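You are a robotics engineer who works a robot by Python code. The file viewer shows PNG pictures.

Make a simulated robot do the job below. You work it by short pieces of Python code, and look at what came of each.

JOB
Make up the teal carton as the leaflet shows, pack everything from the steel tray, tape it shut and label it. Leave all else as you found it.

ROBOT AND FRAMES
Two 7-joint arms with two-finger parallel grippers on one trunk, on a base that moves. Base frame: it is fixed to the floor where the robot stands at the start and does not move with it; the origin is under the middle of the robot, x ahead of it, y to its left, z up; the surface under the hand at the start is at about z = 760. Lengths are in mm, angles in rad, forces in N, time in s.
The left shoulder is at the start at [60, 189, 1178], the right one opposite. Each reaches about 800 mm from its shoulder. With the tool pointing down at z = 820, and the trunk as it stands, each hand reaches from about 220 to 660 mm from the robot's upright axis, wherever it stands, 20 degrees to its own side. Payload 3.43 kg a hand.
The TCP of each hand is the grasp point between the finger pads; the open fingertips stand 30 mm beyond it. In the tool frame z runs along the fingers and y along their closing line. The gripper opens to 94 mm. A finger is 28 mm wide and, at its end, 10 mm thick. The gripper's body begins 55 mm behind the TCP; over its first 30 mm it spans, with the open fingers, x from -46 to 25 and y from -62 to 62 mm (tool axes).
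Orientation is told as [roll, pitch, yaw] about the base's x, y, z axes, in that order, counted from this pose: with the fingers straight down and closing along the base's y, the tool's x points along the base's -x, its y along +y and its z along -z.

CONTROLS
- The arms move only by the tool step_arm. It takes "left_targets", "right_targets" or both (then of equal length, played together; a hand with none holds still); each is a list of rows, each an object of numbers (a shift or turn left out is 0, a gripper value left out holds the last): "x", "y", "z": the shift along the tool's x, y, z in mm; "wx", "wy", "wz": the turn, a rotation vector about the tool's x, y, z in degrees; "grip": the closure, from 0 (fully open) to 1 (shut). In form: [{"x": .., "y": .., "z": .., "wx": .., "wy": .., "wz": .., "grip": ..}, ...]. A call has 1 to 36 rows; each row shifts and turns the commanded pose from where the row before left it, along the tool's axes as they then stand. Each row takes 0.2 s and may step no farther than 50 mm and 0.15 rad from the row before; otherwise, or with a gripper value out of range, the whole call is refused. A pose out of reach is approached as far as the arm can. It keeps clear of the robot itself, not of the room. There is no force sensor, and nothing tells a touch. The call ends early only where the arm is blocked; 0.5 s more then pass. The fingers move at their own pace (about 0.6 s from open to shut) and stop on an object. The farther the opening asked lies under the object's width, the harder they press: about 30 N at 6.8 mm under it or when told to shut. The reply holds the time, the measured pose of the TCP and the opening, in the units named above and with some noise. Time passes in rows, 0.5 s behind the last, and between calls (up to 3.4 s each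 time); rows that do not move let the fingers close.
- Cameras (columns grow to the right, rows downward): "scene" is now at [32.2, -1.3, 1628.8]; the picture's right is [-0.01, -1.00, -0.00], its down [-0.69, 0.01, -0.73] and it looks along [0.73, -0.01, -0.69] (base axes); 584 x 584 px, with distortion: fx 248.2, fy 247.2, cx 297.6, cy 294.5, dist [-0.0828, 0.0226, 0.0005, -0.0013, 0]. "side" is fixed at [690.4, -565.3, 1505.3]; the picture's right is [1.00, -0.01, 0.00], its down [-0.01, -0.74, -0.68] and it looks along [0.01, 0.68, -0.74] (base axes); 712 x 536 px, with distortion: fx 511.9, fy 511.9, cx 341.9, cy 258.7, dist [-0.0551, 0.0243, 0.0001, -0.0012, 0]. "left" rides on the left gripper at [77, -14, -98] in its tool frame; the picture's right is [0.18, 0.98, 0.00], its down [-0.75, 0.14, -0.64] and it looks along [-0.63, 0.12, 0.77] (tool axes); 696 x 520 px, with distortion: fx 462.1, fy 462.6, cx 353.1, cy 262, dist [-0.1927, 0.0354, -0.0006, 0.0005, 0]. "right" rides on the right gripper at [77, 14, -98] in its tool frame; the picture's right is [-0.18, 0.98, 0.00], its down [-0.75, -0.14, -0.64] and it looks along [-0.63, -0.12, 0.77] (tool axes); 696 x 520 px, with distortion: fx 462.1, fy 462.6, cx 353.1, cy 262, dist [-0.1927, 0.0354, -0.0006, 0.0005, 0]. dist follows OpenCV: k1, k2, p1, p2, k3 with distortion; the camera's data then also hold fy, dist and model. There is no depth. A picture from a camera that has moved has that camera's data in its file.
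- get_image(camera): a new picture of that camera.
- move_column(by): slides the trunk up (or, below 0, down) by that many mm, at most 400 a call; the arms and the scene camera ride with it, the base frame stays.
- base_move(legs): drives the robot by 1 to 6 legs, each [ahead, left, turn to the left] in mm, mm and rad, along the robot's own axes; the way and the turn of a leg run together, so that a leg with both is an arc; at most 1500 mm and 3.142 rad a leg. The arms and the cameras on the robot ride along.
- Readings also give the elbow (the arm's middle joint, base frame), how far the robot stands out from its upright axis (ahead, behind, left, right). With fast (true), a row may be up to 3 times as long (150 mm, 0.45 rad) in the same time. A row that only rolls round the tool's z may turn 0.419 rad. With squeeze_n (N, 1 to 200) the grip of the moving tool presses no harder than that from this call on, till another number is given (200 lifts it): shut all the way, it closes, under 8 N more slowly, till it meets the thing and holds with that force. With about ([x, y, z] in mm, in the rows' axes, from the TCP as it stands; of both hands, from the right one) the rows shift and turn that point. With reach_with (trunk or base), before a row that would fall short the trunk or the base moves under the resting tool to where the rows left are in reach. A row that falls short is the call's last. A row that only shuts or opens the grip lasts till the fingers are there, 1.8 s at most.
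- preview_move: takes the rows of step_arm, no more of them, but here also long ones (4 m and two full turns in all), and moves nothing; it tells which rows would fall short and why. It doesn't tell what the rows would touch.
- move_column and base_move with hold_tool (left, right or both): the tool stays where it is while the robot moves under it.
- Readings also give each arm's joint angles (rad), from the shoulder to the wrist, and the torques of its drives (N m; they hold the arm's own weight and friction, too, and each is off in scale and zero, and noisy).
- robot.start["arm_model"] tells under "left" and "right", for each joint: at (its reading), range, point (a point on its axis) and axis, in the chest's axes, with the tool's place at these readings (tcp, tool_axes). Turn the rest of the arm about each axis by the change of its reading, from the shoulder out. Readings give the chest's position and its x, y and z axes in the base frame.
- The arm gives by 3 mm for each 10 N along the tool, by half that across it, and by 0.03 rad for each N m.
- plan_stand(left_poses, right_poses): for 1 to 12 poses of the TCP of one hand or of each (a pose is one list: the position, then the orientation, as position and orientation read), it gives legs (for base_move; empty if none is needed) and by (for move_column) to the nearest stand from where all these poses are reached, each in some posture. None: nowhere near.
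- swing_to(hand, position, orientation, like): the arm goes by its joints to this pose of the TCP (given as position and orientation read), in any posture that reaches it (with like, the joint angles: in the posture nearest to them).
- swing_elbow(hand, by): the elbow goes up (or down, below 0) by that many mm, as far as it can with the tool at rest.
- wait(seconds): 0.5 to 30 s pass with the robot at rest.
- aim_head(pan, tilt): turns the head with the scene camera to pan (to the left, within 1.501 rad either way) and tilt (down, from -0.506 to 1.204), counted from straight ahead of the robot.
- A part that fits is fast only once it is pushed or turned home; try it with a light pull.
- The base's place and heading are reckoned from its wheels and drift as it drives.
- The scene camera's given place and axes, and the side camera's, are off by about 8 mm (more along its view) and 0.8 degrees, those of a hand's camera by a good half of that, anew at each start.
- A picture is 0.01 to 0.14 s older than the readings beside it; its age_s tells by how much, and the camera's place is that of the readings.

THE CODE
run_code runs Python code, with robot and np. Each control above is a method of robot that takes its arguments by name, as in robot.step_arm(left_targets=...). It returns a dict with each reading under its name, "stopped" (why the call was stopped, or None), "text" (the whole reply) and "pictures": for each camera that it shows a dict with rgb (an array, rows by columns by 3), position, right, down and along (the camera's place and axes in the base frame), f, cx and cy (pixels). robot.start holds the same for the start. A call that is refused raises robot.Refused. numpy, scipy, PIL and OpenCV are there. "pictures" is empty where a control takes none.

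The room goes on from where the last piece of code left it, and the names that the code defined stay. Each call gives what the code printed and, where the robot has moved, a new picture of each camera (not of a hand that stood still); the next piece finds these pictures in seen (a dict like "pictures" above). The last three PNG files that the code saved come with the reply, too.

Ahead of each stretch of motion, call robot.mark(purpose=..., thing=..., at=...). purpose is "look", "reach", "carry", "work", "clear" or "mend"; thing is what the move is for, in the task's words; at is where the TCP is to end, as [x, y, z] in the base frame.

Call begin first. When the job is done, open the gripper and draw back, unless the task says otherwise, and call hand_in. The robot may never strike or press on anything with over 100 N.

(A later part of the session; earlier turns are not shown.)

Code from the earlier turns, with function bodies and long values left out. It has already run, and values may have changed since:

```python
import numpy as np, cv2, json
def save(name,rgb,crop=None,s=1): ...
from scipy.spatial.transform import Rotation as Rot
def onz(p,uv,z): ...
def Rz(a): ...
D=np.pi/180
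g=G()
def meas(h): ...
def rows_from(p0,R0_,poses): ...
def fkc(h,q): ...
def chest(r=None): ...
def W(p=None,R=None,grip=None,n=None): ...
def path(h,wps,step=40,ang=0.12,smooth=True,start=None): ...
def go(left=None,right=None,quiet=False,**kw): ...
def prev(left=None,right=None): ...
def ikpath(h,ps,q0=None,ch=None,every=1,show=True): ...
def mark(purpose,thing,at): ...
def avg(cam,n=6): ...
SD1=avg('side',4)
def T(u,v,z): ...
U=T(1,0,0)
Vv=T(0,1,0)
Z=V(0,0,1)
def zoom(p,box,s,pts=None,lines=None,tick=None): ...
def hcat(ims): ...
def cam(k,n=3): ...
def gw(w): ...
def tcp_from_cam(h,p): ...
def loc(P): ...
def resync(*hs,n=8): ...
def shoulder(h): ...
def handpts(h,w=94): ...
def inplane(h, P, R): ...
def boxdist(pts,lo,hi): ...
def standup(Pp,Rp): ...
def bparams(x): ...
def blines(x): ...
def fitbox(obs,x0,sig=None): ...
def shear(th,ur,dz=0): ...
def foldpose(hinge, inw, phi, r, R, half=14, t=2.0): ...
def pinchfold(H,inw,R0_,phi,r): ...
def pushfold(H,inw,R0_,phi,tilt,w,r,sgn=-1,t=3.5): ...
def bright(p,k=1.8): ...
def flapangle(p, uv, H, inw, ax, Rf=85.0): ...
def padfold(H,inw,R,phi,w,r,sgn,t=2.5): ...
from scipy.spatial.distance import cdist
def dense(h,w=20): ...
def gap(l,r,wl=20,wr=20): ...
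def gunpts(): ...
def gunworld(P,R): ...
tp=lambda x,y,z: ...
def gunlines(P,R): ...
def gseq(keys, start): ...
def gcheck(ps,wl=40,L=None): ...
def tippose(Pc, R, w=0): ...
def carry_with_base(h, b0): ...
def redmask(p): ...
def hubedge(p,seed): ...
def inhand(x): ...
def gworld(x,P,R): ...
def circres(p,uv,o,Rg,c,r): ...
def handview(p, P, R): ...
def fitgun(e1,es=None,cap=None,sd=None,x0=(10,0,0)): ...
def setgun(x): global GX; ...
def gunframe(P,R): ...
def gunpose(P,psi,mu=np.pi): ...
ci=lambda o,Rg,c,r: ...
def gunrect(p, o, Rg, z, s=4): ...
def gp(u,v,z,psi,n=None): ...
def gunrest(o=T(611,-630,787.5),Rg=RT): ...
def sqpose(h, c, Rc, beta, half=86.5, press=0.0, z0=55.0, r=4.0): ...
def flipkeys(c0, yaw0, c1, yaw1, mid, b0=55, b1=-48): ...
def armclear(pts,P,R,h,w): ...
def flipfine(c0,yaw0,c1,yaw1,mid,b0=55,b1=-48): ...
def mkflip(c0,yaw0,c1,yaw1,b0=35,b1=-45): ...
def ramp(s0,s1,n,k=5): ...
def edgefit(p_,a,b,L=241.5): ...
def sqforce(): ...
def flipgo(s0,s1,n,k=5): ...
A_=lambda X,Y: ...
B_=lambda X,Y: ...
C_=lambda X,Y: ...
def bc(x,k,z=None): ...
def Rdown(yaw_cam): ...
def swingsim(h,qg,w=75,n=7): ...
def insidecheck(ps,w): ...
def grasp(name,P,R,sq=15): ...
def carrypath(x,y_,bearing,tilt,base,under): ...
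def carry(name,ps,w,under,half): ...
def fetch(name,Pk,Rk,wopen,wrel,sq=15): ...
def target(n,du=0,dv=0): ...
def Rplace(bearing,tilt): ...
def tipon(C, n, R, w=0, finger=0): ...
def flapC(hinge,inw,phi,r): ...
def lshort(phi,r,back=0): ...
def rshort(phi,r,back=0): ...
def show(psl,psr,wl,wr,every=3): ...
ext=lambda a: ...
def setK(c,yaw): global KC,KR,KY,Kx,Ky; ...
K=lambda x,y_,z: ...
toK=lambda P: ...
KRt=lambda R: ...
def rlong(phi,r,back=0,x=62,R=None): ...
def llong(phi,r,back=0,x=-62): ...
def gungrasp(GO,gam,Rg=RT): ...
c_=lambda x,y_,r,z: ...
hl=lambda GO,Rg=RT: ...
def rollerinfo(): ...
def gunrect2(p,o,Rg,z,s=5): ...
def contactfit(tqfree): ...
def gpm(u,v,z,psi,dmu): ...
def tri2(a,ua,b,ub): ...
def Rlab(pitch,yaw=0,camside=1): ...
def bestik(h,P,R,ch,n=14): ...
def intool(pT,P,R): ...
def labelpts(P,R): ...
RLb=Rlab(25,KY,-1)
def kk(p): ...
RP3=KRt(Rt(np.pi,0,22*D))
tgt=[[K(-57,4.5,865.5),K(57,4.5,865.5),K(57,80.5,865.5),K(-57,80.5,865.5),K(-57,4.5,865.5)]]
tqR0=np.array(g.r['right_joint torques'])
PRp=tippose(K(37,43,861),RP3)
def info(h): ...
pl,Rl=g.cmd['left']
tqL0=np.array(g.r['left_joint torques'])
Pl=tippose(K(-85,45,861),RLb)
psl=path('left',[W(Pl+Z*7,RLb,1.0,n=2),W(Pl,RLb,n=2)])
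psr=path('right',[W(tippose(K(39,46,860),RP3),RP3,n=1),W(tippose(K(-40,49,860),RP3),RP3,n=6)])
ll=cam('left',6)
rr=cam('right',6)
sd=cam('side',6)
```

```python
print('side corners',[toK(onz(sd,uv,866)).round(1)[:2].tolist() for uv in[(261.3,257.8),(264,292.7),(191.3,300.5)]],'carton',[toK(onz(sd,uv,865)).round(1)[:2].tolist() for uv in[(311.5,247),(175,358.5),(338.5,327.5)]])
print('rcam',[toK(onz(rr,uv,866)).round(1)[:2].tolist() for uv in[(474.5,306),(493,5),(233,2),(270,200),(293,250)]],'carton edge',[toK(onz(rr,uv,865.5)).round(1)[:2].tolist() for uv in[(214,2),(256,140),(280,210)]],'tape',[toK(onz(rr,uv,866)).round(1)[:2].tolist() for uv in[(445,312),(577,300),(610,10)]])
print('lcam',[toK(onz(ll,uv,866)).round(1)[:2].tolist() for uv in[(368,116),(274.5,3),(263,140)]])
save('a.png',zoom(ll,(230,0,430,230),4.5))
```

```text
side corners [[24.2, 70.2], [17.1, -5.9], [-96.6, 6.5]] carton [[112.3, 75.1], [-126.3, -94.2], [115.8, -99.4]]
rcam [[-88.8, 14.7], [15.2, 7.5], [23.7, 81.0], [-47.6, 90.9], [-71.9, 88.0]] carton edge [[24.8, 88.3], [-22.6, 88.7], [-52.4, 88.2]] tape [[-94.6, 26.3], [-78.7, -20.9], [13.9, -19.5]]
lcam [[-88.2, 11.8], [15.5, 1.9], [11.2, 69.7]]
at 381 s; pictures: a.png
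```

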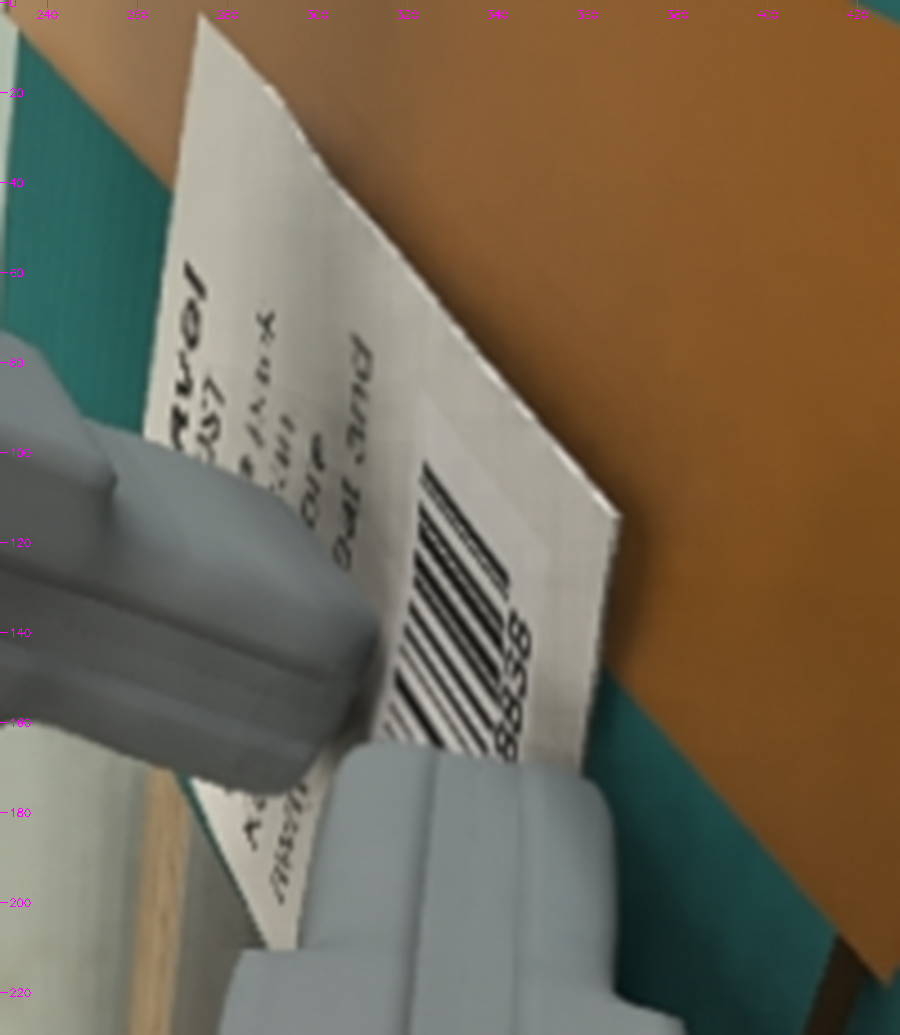

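```python
pr,Rr=g.cmd['right']
c0=K(-36,43,866)
def slid(dx,dy,dth,dz):
    Rk=Rz(dth*D);return (c0+Rk@(pr-c0)+Kx*dx+Ky*dy+Z*dz,Rk@Rr,None)
ps=[slid(3,0,0,2.0),slid(9,-0.5,1,2.5),slid(16,-1.2,2,2.5)]
mark('mend','label',slid(32,-3.5,4.5,2.5)[0])
go(right=ps,quiet=True);info('right');print(np.array(g.r['right_joint torques'])-tqR0)
ll=cam('left',6);rr=cam('right',6);sd=cam('side',6)
save('a.png',zoom(sd,(160,230,340,330),6))
save('b.png',zoom(ll,(230,0,430,230),4.5))
```

```text
right K [-25.4  36.3 895.9] err [-1.5 -0.1  1.9] [ 0.004  0.009 -0.003]
[ 1.85  2.71  1.   -0.33 -0.3   0.98 -0.01]
at 382 s; pictures: scene, right, side, a.png, b.png
```

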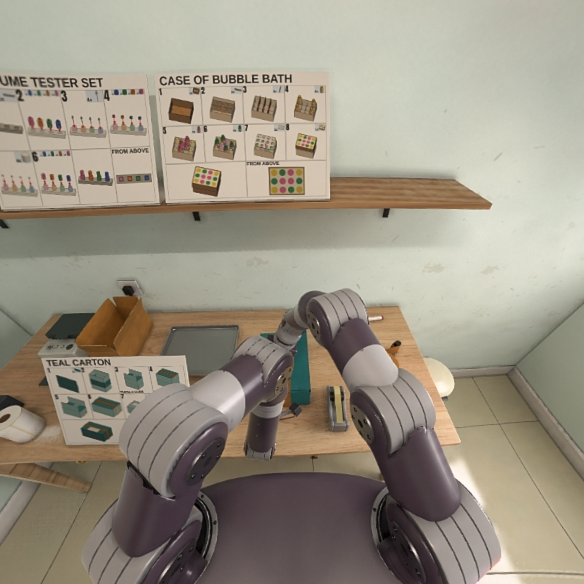

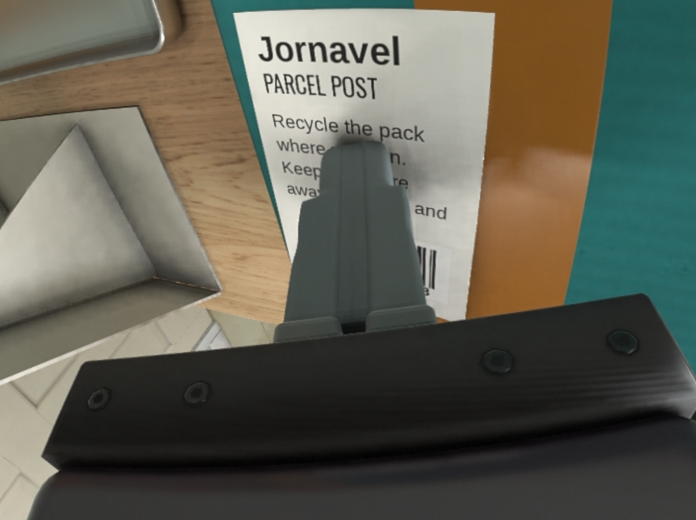

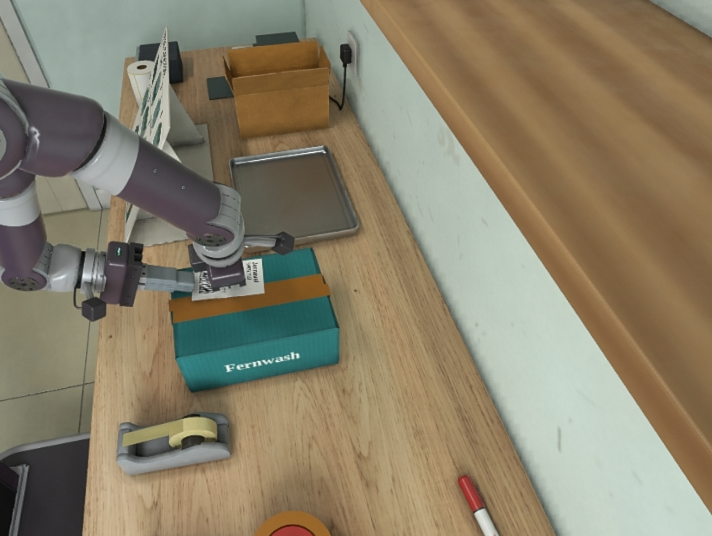

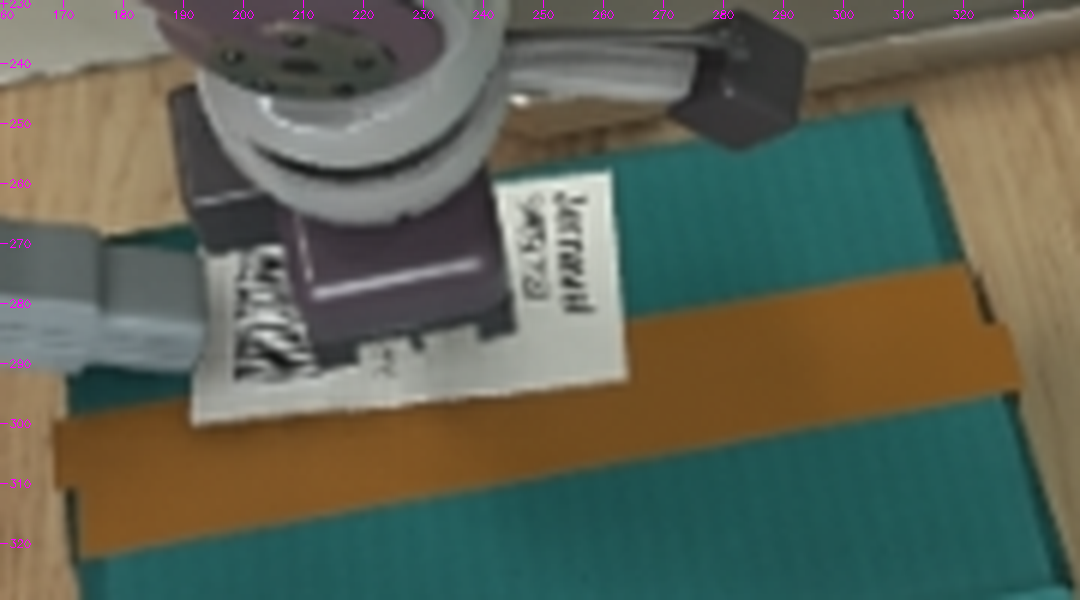

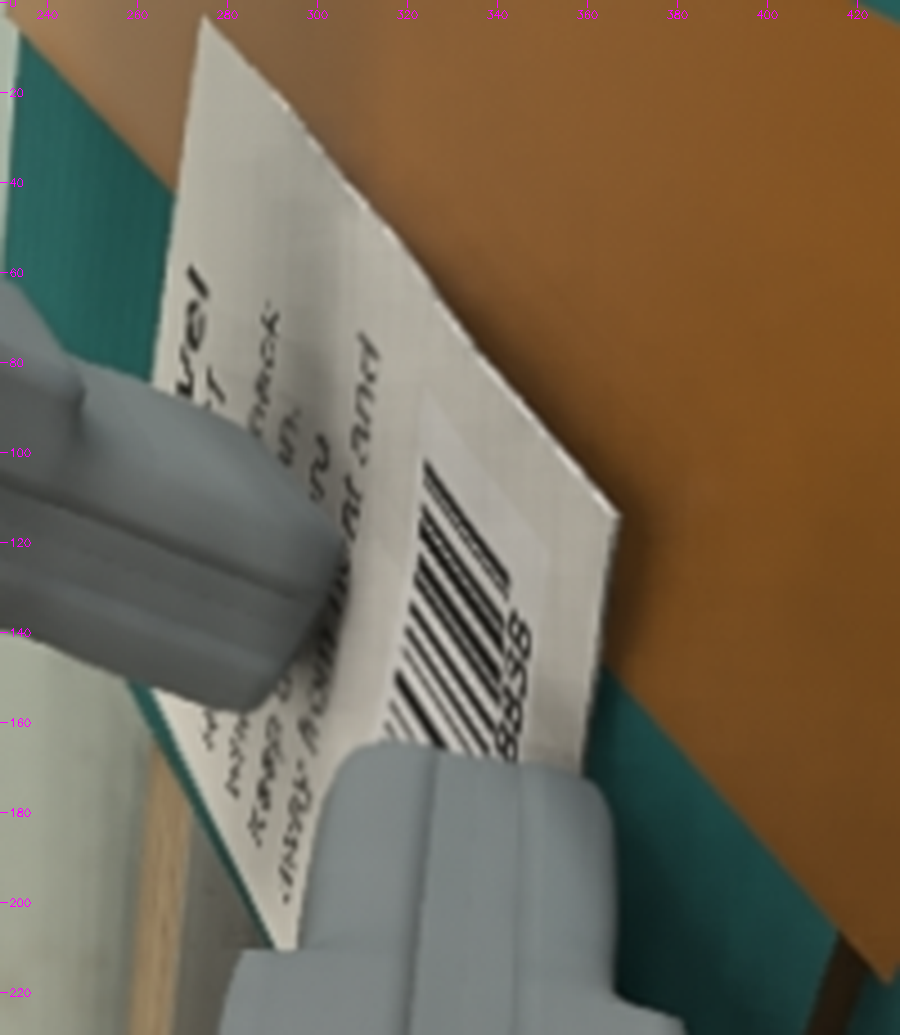

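```python
pl,Rl=g.cmd['left']
psl=[(pl+Z*7,Rl,None),(pl+Z*9-Kx*9,Rl,None),(pl+Z*6-Kx*16,Rl,None),(pl-Kx*16,Rl,None)]
mark('mend','label',psl[-1][0])
go(left=psl,quiet=True);info('left')
ll=cam('left',6);sd0=cam('side',6)
ps=[slid(21,-1.7,2.7,1.8),slid(27,-2.3,3.4,1.8)]
mark('mend','label',slid(45,-4.5,6.5,2)[0])
go(right=ps,quiet=True);info('right');print(np.array(g.r['right_joint torques'])-tqR0)
ll2=cam('left',6);rr=cam('right',6);sd=cam('side',6)
save('a.png',hcat([zoom(sd0,(160,230,340,330),5),zoom(sd,(160,230,340,330),5)]))
save('b.png',hcat([zoom(ll,(230,0,430,230),4),zoom(ll2,(230,0,430,230),4)]))
```

```text
left K [-128.6   43.9  884.3] err [-0.4 -1.1  1.5] [-0.    -0.009 -0.004]
right K [-13.6  34.4 896.5] err [-1.  -0.9  3.2] [ 0.002  0.006 -0.002]
[ 1.55  2.34  0.87 -0.42 -0.46  0.82  0.04]
at 384 s; pictures: scene, right, left, side, a.png, b.png
```

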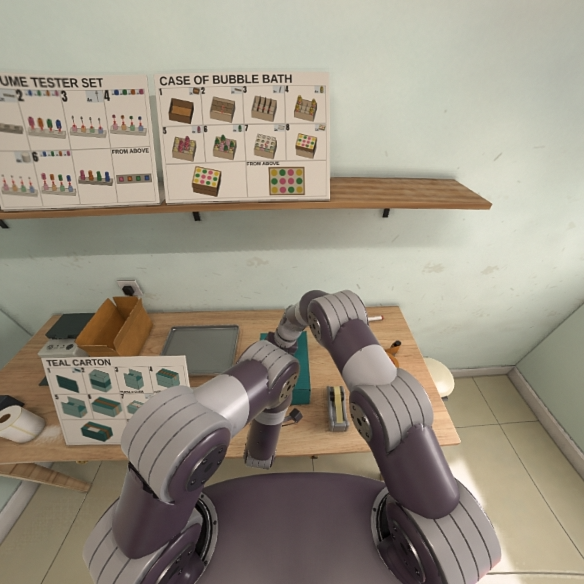

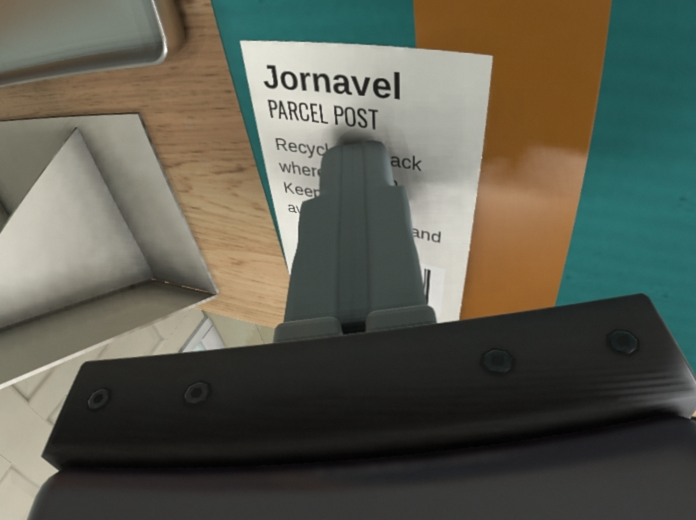

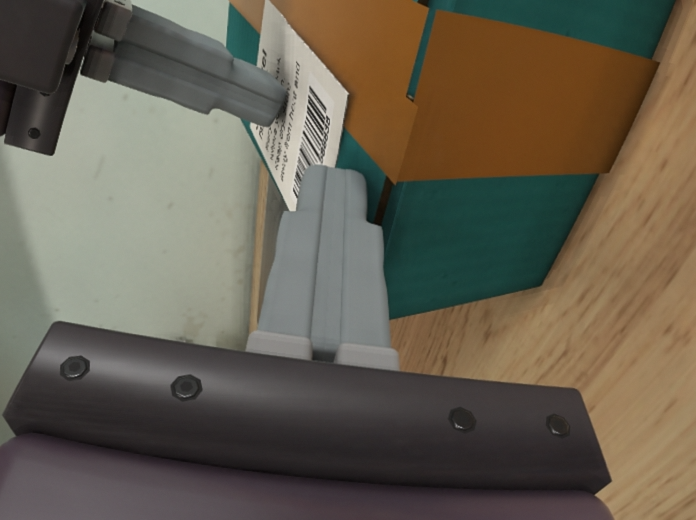

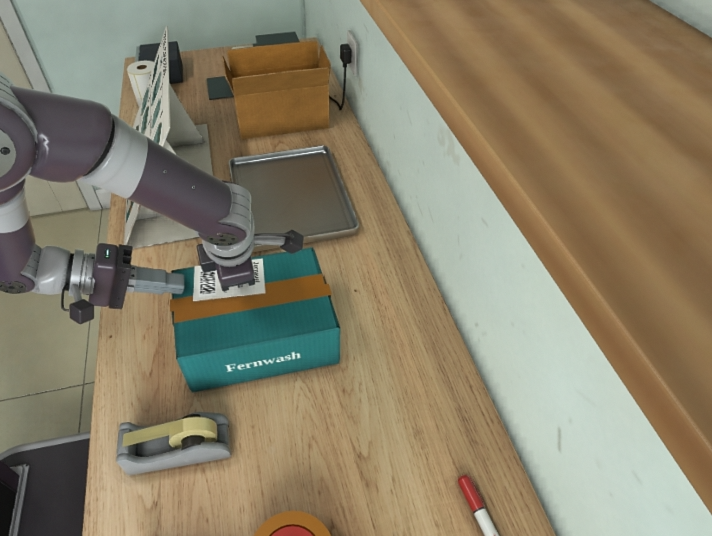

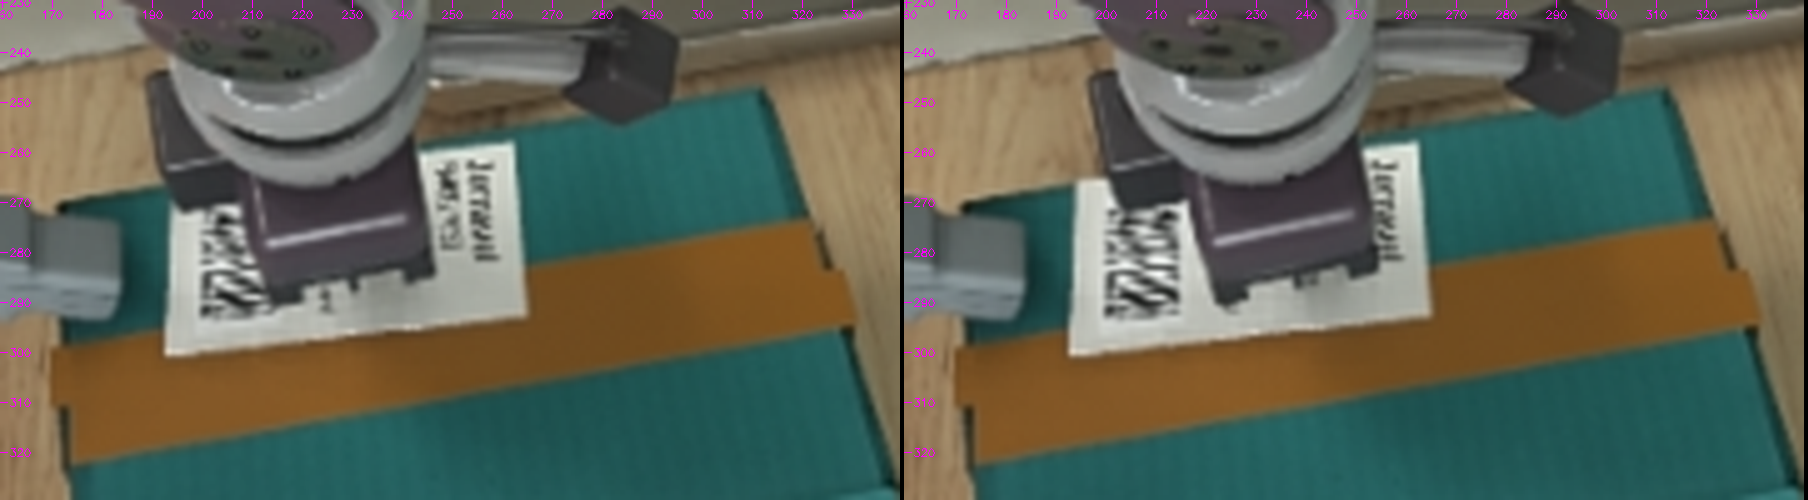

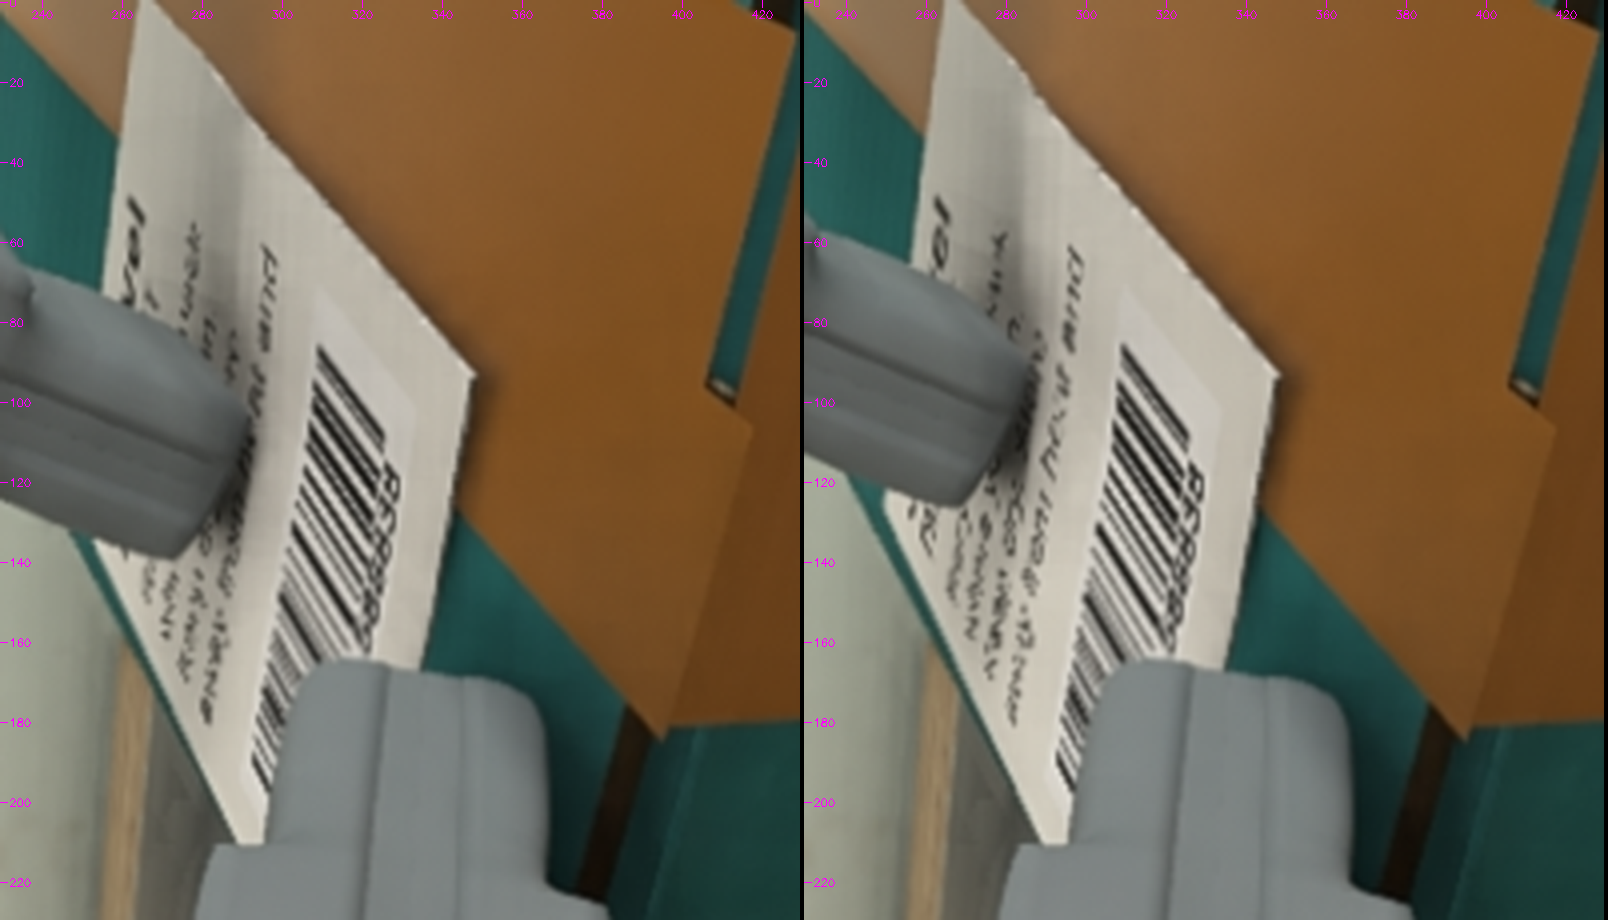

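```python
pl,Rl=g.cmd['left']
ps=[slid(28,-2.3,3.4,-1.0),slid(37,-3,4.3,-1.5),slid(47,-4,5.5,-1.5),slid(57,-5,6.7,-1.5)]
mark('mend','label',ps[-1][0])
go(left=[(pl-Z*1.8,Rl,None)],right=ps,quiet=True);info('right');info('left');print(np.array(g.r['right_joint torques'])-tqR0,np.array(g.r['left_joint torques'])-tqL0)
ll2=cam('left',6);rr=cam('right',6);sd=cam('side',6)
save('a.png',zoom(sd,(160,230,340,330),6))
save('b.png',zoom(ll2,(230,0,430,230),4))
```

```text
right K [ 13.8  29.7 896.2] err [-3.9 -2.7  6.1] [0.003 0.014 0.001]
left K [-128.3   45.1  883.1] err [-0.1  0.1  2.1] [ 0.    -0.018  0.001]
[ 3.23  2.25  0.63 -1.24 -0.63  2.77 -0.12] [-0.88  3.85  4.41  2.1  -1.08  2.5   0.01]
at 385 s; pictures: scene, right, side, a.png, b.png
```

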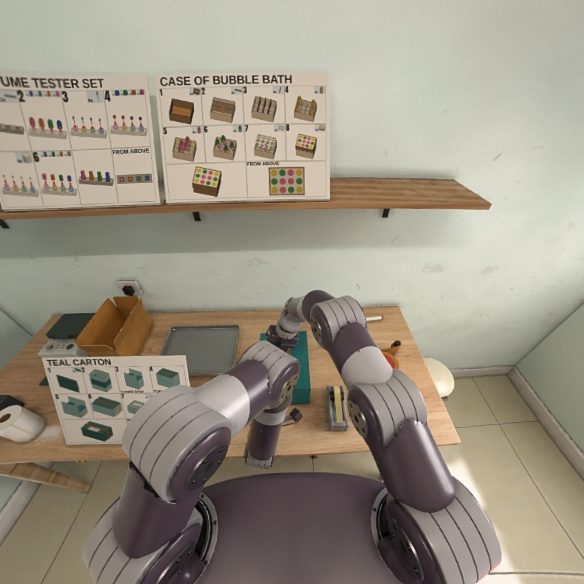

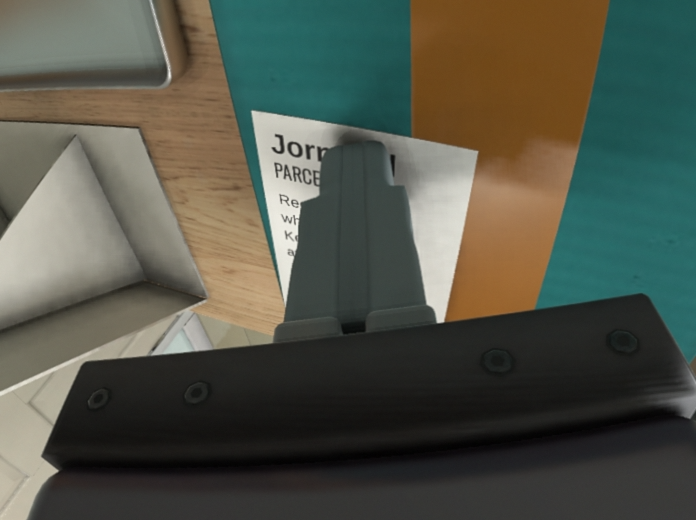

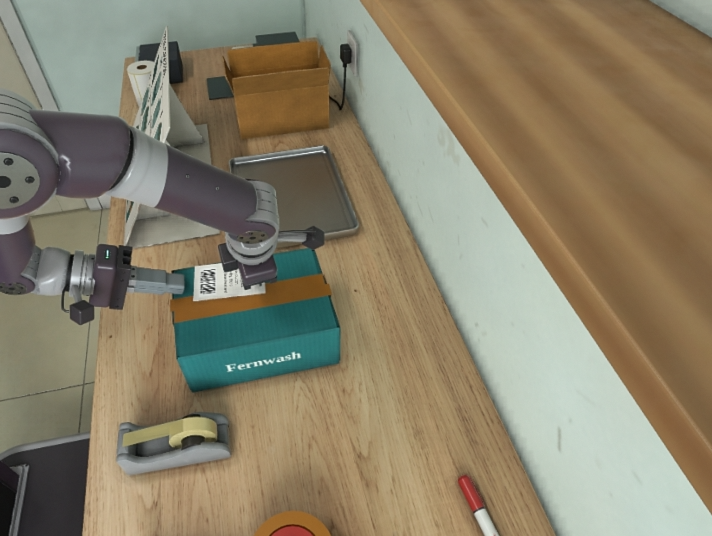

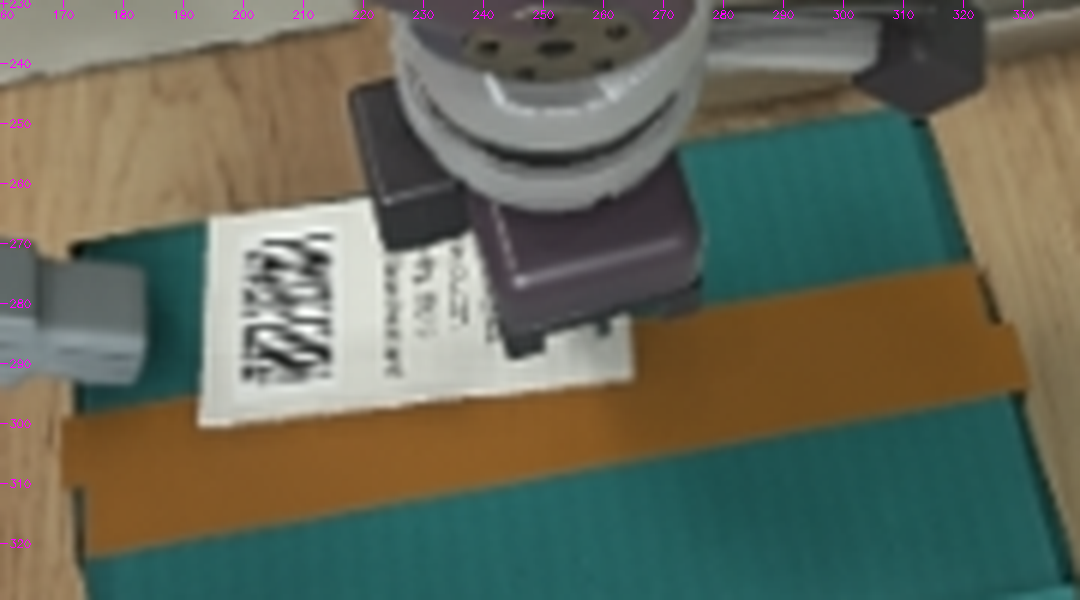

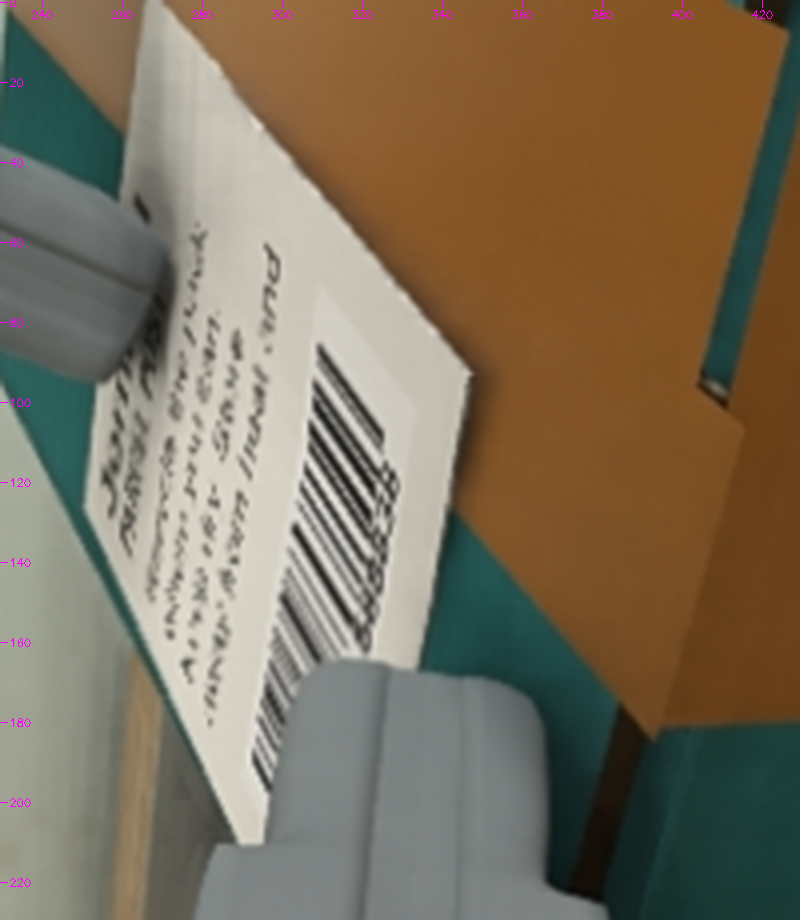

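```python
th=-4.5*D;Cx,Cy=-27.8,45.5
RP4=Rz(-2*D)@RP3
def lp(a,b,z=859.5): return tippose(K(Cx+a*np.cos(th)-b*np.sin(th),Cy+a*np.sin(th)+b*np.cos(th)+6,z),RP4)
psr=path('right',[W(lp(36,-26),RP4,n=2),W(lp(-40,-26),RP4,n=5),W(lp(-44,-14),RP4,n=1),W(lp(-44,0,859),RP4,n=2),W(lp(-44,0,858.5),RP4,n=2),W(lp(-44,16,859.5),RP4,n=2),W(lp(-40,25,860),RP4,n=1),W(lp(42,26,860),RP4,n=5)])
L=meas('left');gs=[round(gap(L,x,0,0)) for x in psr];print(gs);prev(right=psr)
o=ikpath('right',psr,show=False);qL=np.array(g.r['left_joint angles']);c,C=chest();ptsL=fkc('left',qL)[2]@C.T+c
armL=np.vstack([np.linspace(ptsL[1],ptsL[3],10),np.linspace(ptsL[3],ptsL[5],10)])
print([round(cdist(armL,np.vstack([np.linspace(x[3][1],x[3][3],10),np.linspace(x[3][3],x[3][5],10)])).min()) for x in o])
if min(gs)>=8:
    mark('work','press the label on',psr[-1][0])
    go(left=[(g.cmd['left'][0]-Z*1.0,g.cmd['left'][1],None)],right=psr,quiet=True);info('right');info('left');print(np.array(g.r['right_joint torques'])-tqR0,np.array(g.r['left_joint torques'])-tqL0)
    ll2=cam('left',6);rr=cam('right',6);sd=cam('side',6)
    save('a.png',zoom(sd,(160,230,340,330),6))
    save('b.png',zoom(ll2,(230,0,430,230),4))
```

```text
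[92, 87, 77, 61, 42, 26, 16, 15, 8, 8, 8, 8, 10, 14, 14, 21, 33, 49, 61, 81]
20 rows: every row is in reach
[154, 157, 158, 157, 155, 150, 145, 136, 131, 128, 128, 128, 125, 120, 117, 118, 120, 122, 126, 132]
right K [ 10.5  62.9 896.6] err [-5.2  0.   5.1] [0.002 0.012 0.002]
left K [-125.    44.3  884.4] err [ 3.2 -0.7  4.4] [-0.002 -0.023  0.002]
[ 2.23  2.23  1.12 -0.73 -0.48  1.77 -0.06] [-1.06  4.95  6.13  3.51 -0.6   3.19  0.09]
at 389 s; pictures: scene, right, side, a.png, b.png
```

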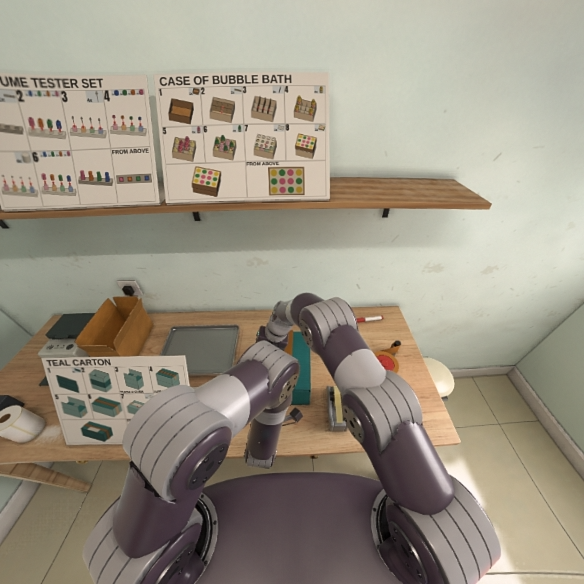

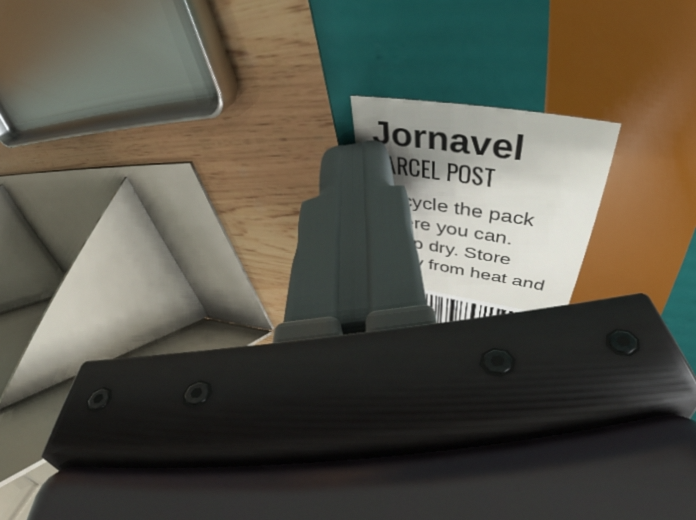

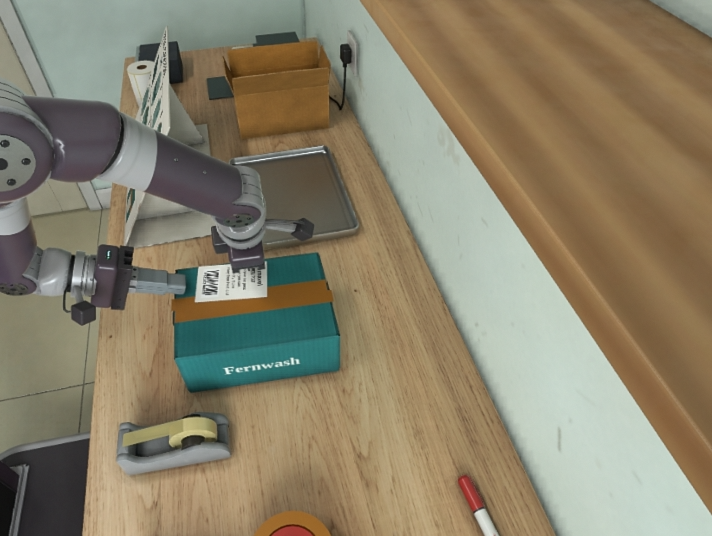

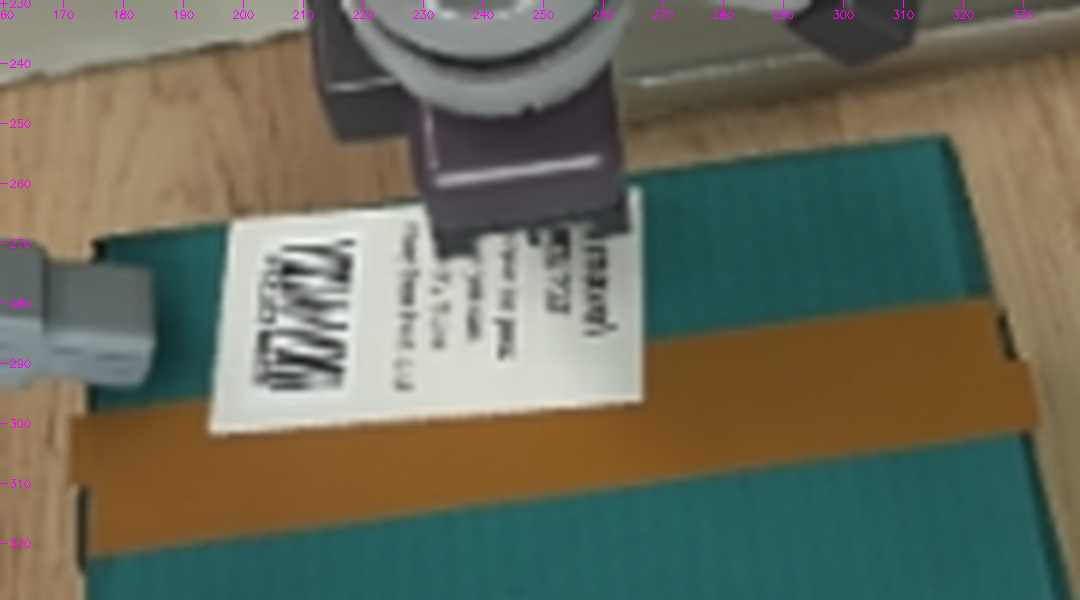

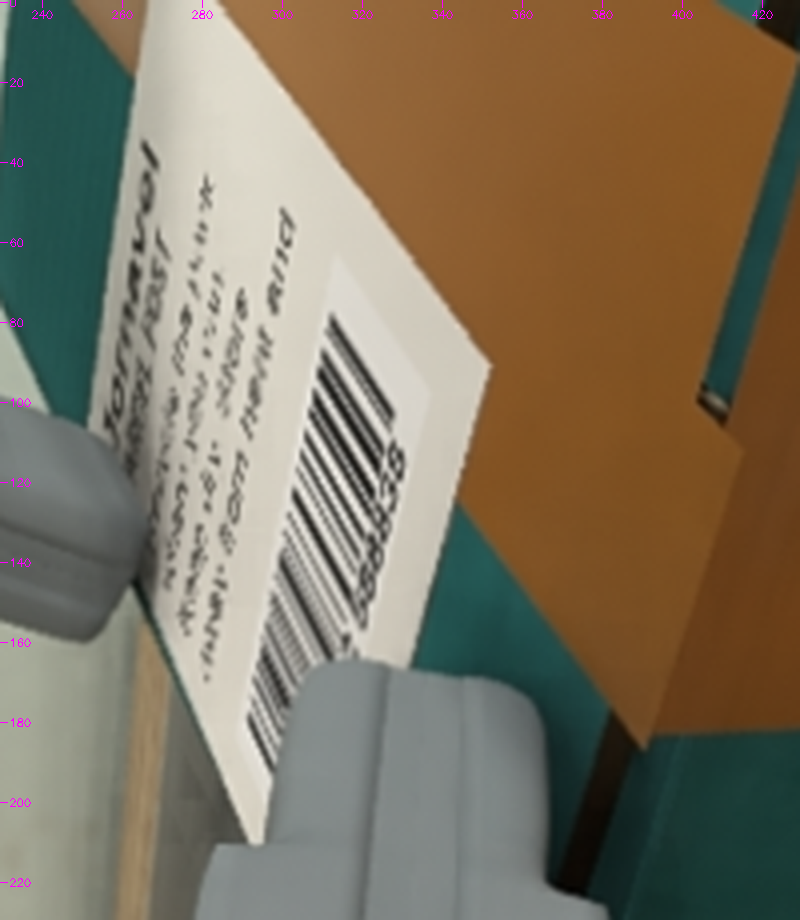

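```python
pl,Rl=g.cmd['left'];pr,Rr=g.cmd['right']
RLe=Rlab(45,-10,-1)
psl=path('left',[W(pl+Z*22+Kx*2,Rl,n=2),W(pl+Z*70-Kx*15+Vv*15,Rlab(30,-2,-1),n=2),W(T(345,-25,1030),RLe,0.0,n=5)])
psr=path('right',[W(pr+Z*25-Kx*4,Rr,n=2),W(pr+Z*75-Vv*50-U*8,Rr,n=2),W(T(470,-370,1020),Rr,0.0,n=5)])
o=ikpath('left',psl,show=False);cl=[round(armclear(oo[3],x[0],x[1],'left',94)) for oo,x in zip(o,psl)];print(cl,[round(gap(a,b,94,94)) for a,b in zip(psl,psr)])
pv=robot.preview_move(left_targets=rows_from(pl,Rl,psl),right_targets=rows_from(pr,Rr,psr))['text'];print(pv)
if min(cl)>30 and 'every row is in reach' in pv:
    mark('clear','teal carton',psr[-1][0])
    go(left=psl,right=psr)
    sd=cam('side',8);sc=cam('scene',8);rr=cam('right');ll=cam('left')
    save('a.png',hcat([zoom(sd,(150,225,360,405),4.5),zoom(sc,(235,315,335,420),7.7)]))
    save('b.png',hcat([SD1['rgb'],sd['rgb']]))
```

```text
[178, 178, 177, 177, 173, 170, 157, 143, 131] [49, 48, 53, 75, 80, 100, 138, 194, 257]
every row is in reach
left [ 338.2   60.7 1028.8] ori [-0.787  0.005  1.643] w 93.9 | err [-2.6  1.3 -1.2] 0.006 q [ 0.171 -0.133  0.756  2.492 -0.365 -0.764  1.59 ] tq [-0.37 -3.91 -5.64 -1.93 -0.02 -0.62 -0.04]
right [ 548.3 -246.  1024.2] ori [-0.387  0.001 -2.923] w 93.9 | err [ 2.6 -1.1  4.2] 0.005 q [ 0.126  0.557  0.175  1.752 -2.578 -0.78  -0.522] tq [ -0.3  -11.57  -9.96  -4.03   0.34  -0.39  -0.01]
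t 392.1 base [56.9, -206.5, 0.255] chest [55.0, -205.7, 1177.2] stopped None
at 392 s; pictures: scene, right, left, side, a.png, b.png
```

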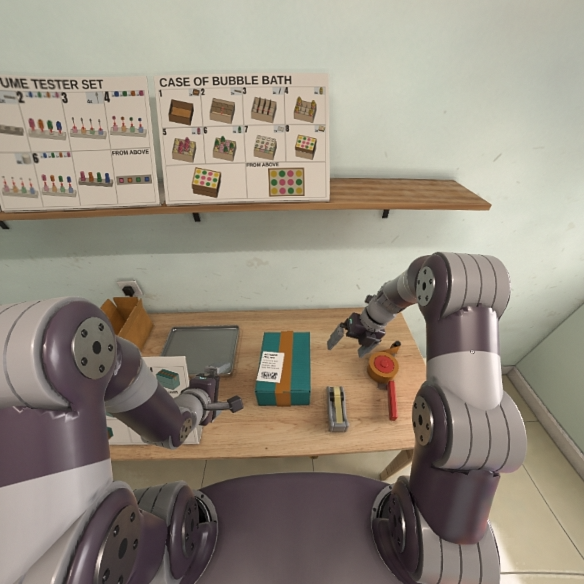

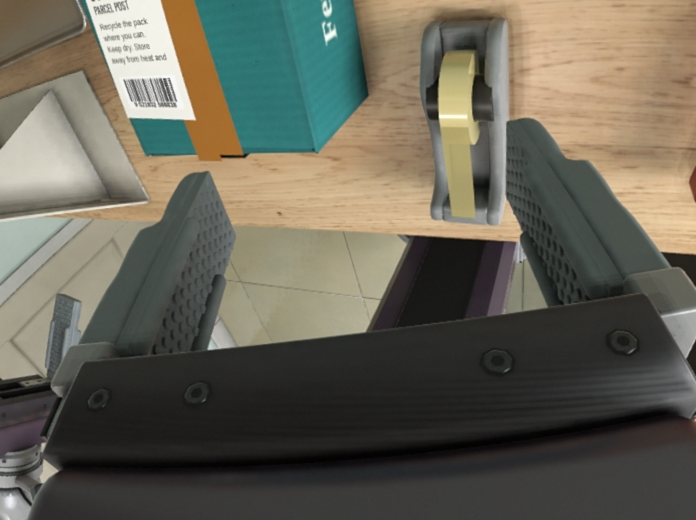

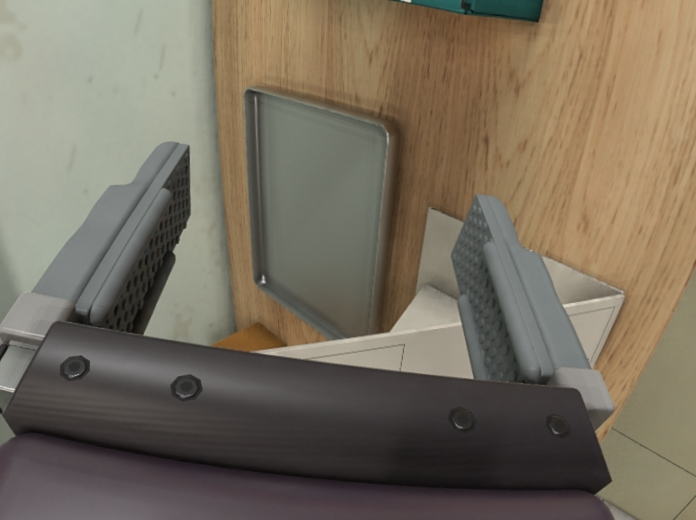

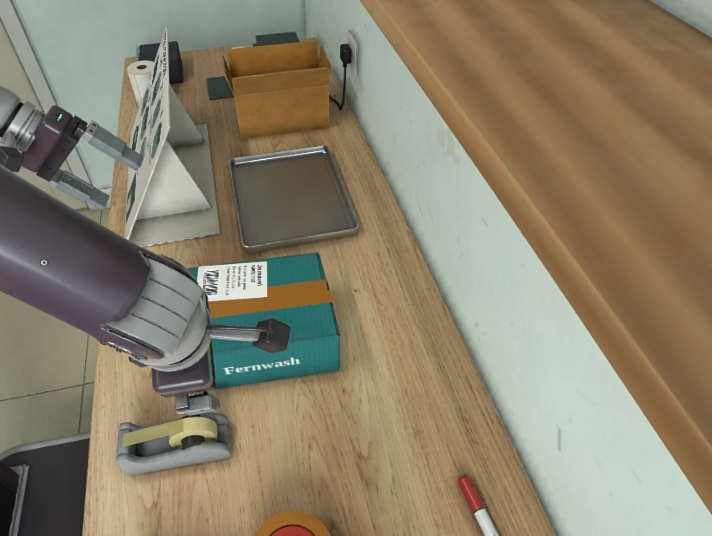

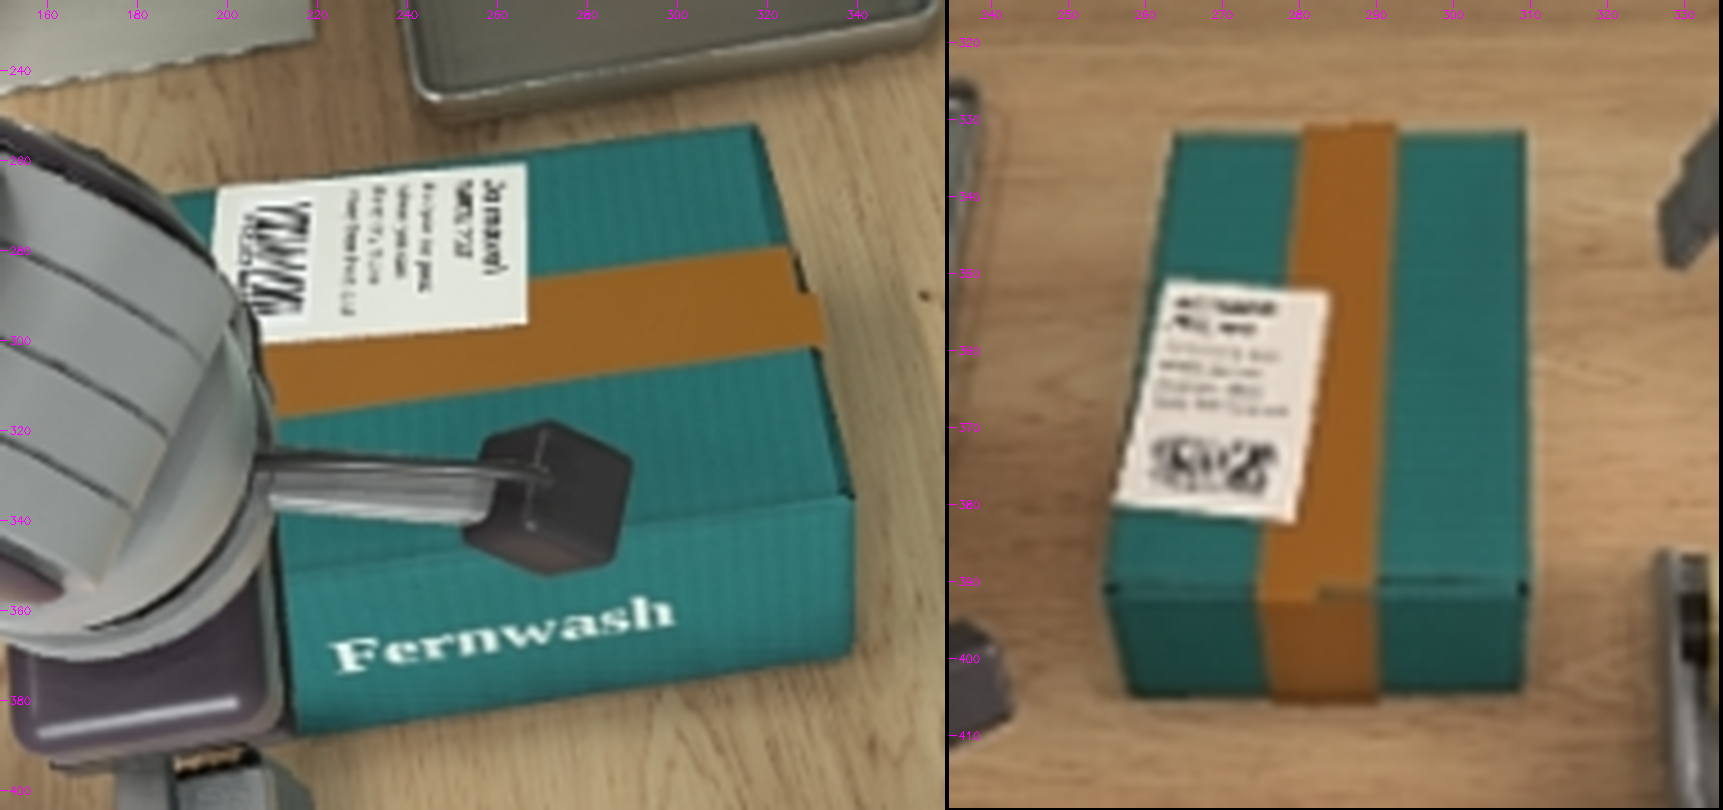

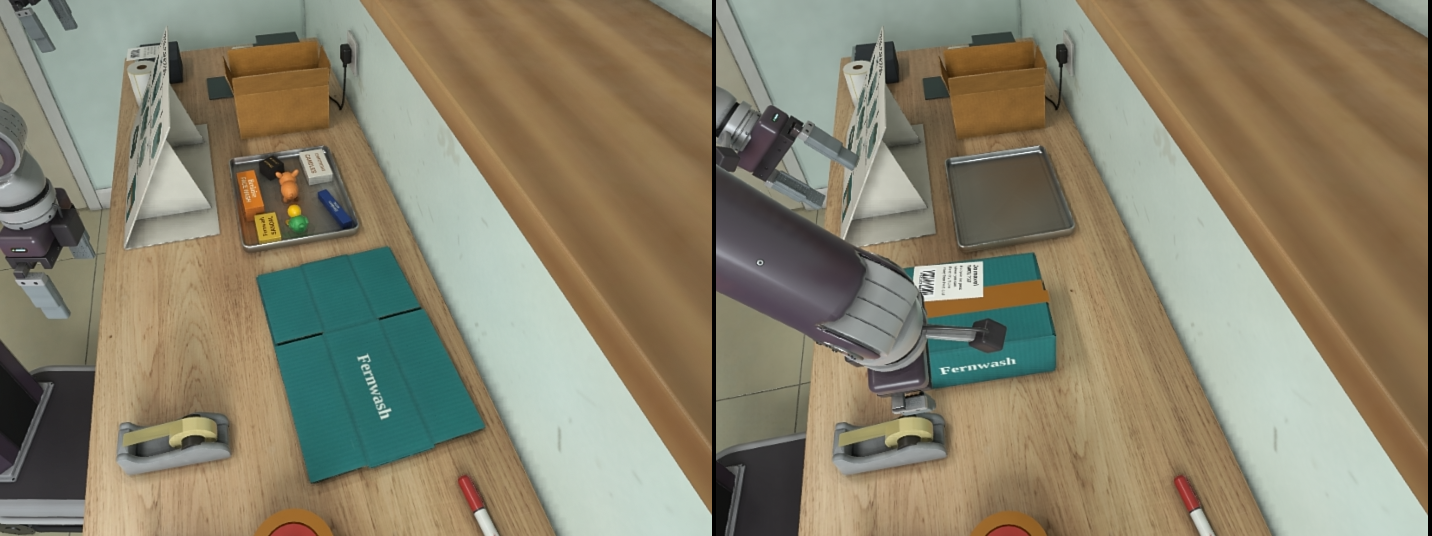

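Request:
hand_in()

```text
Handed in.
```

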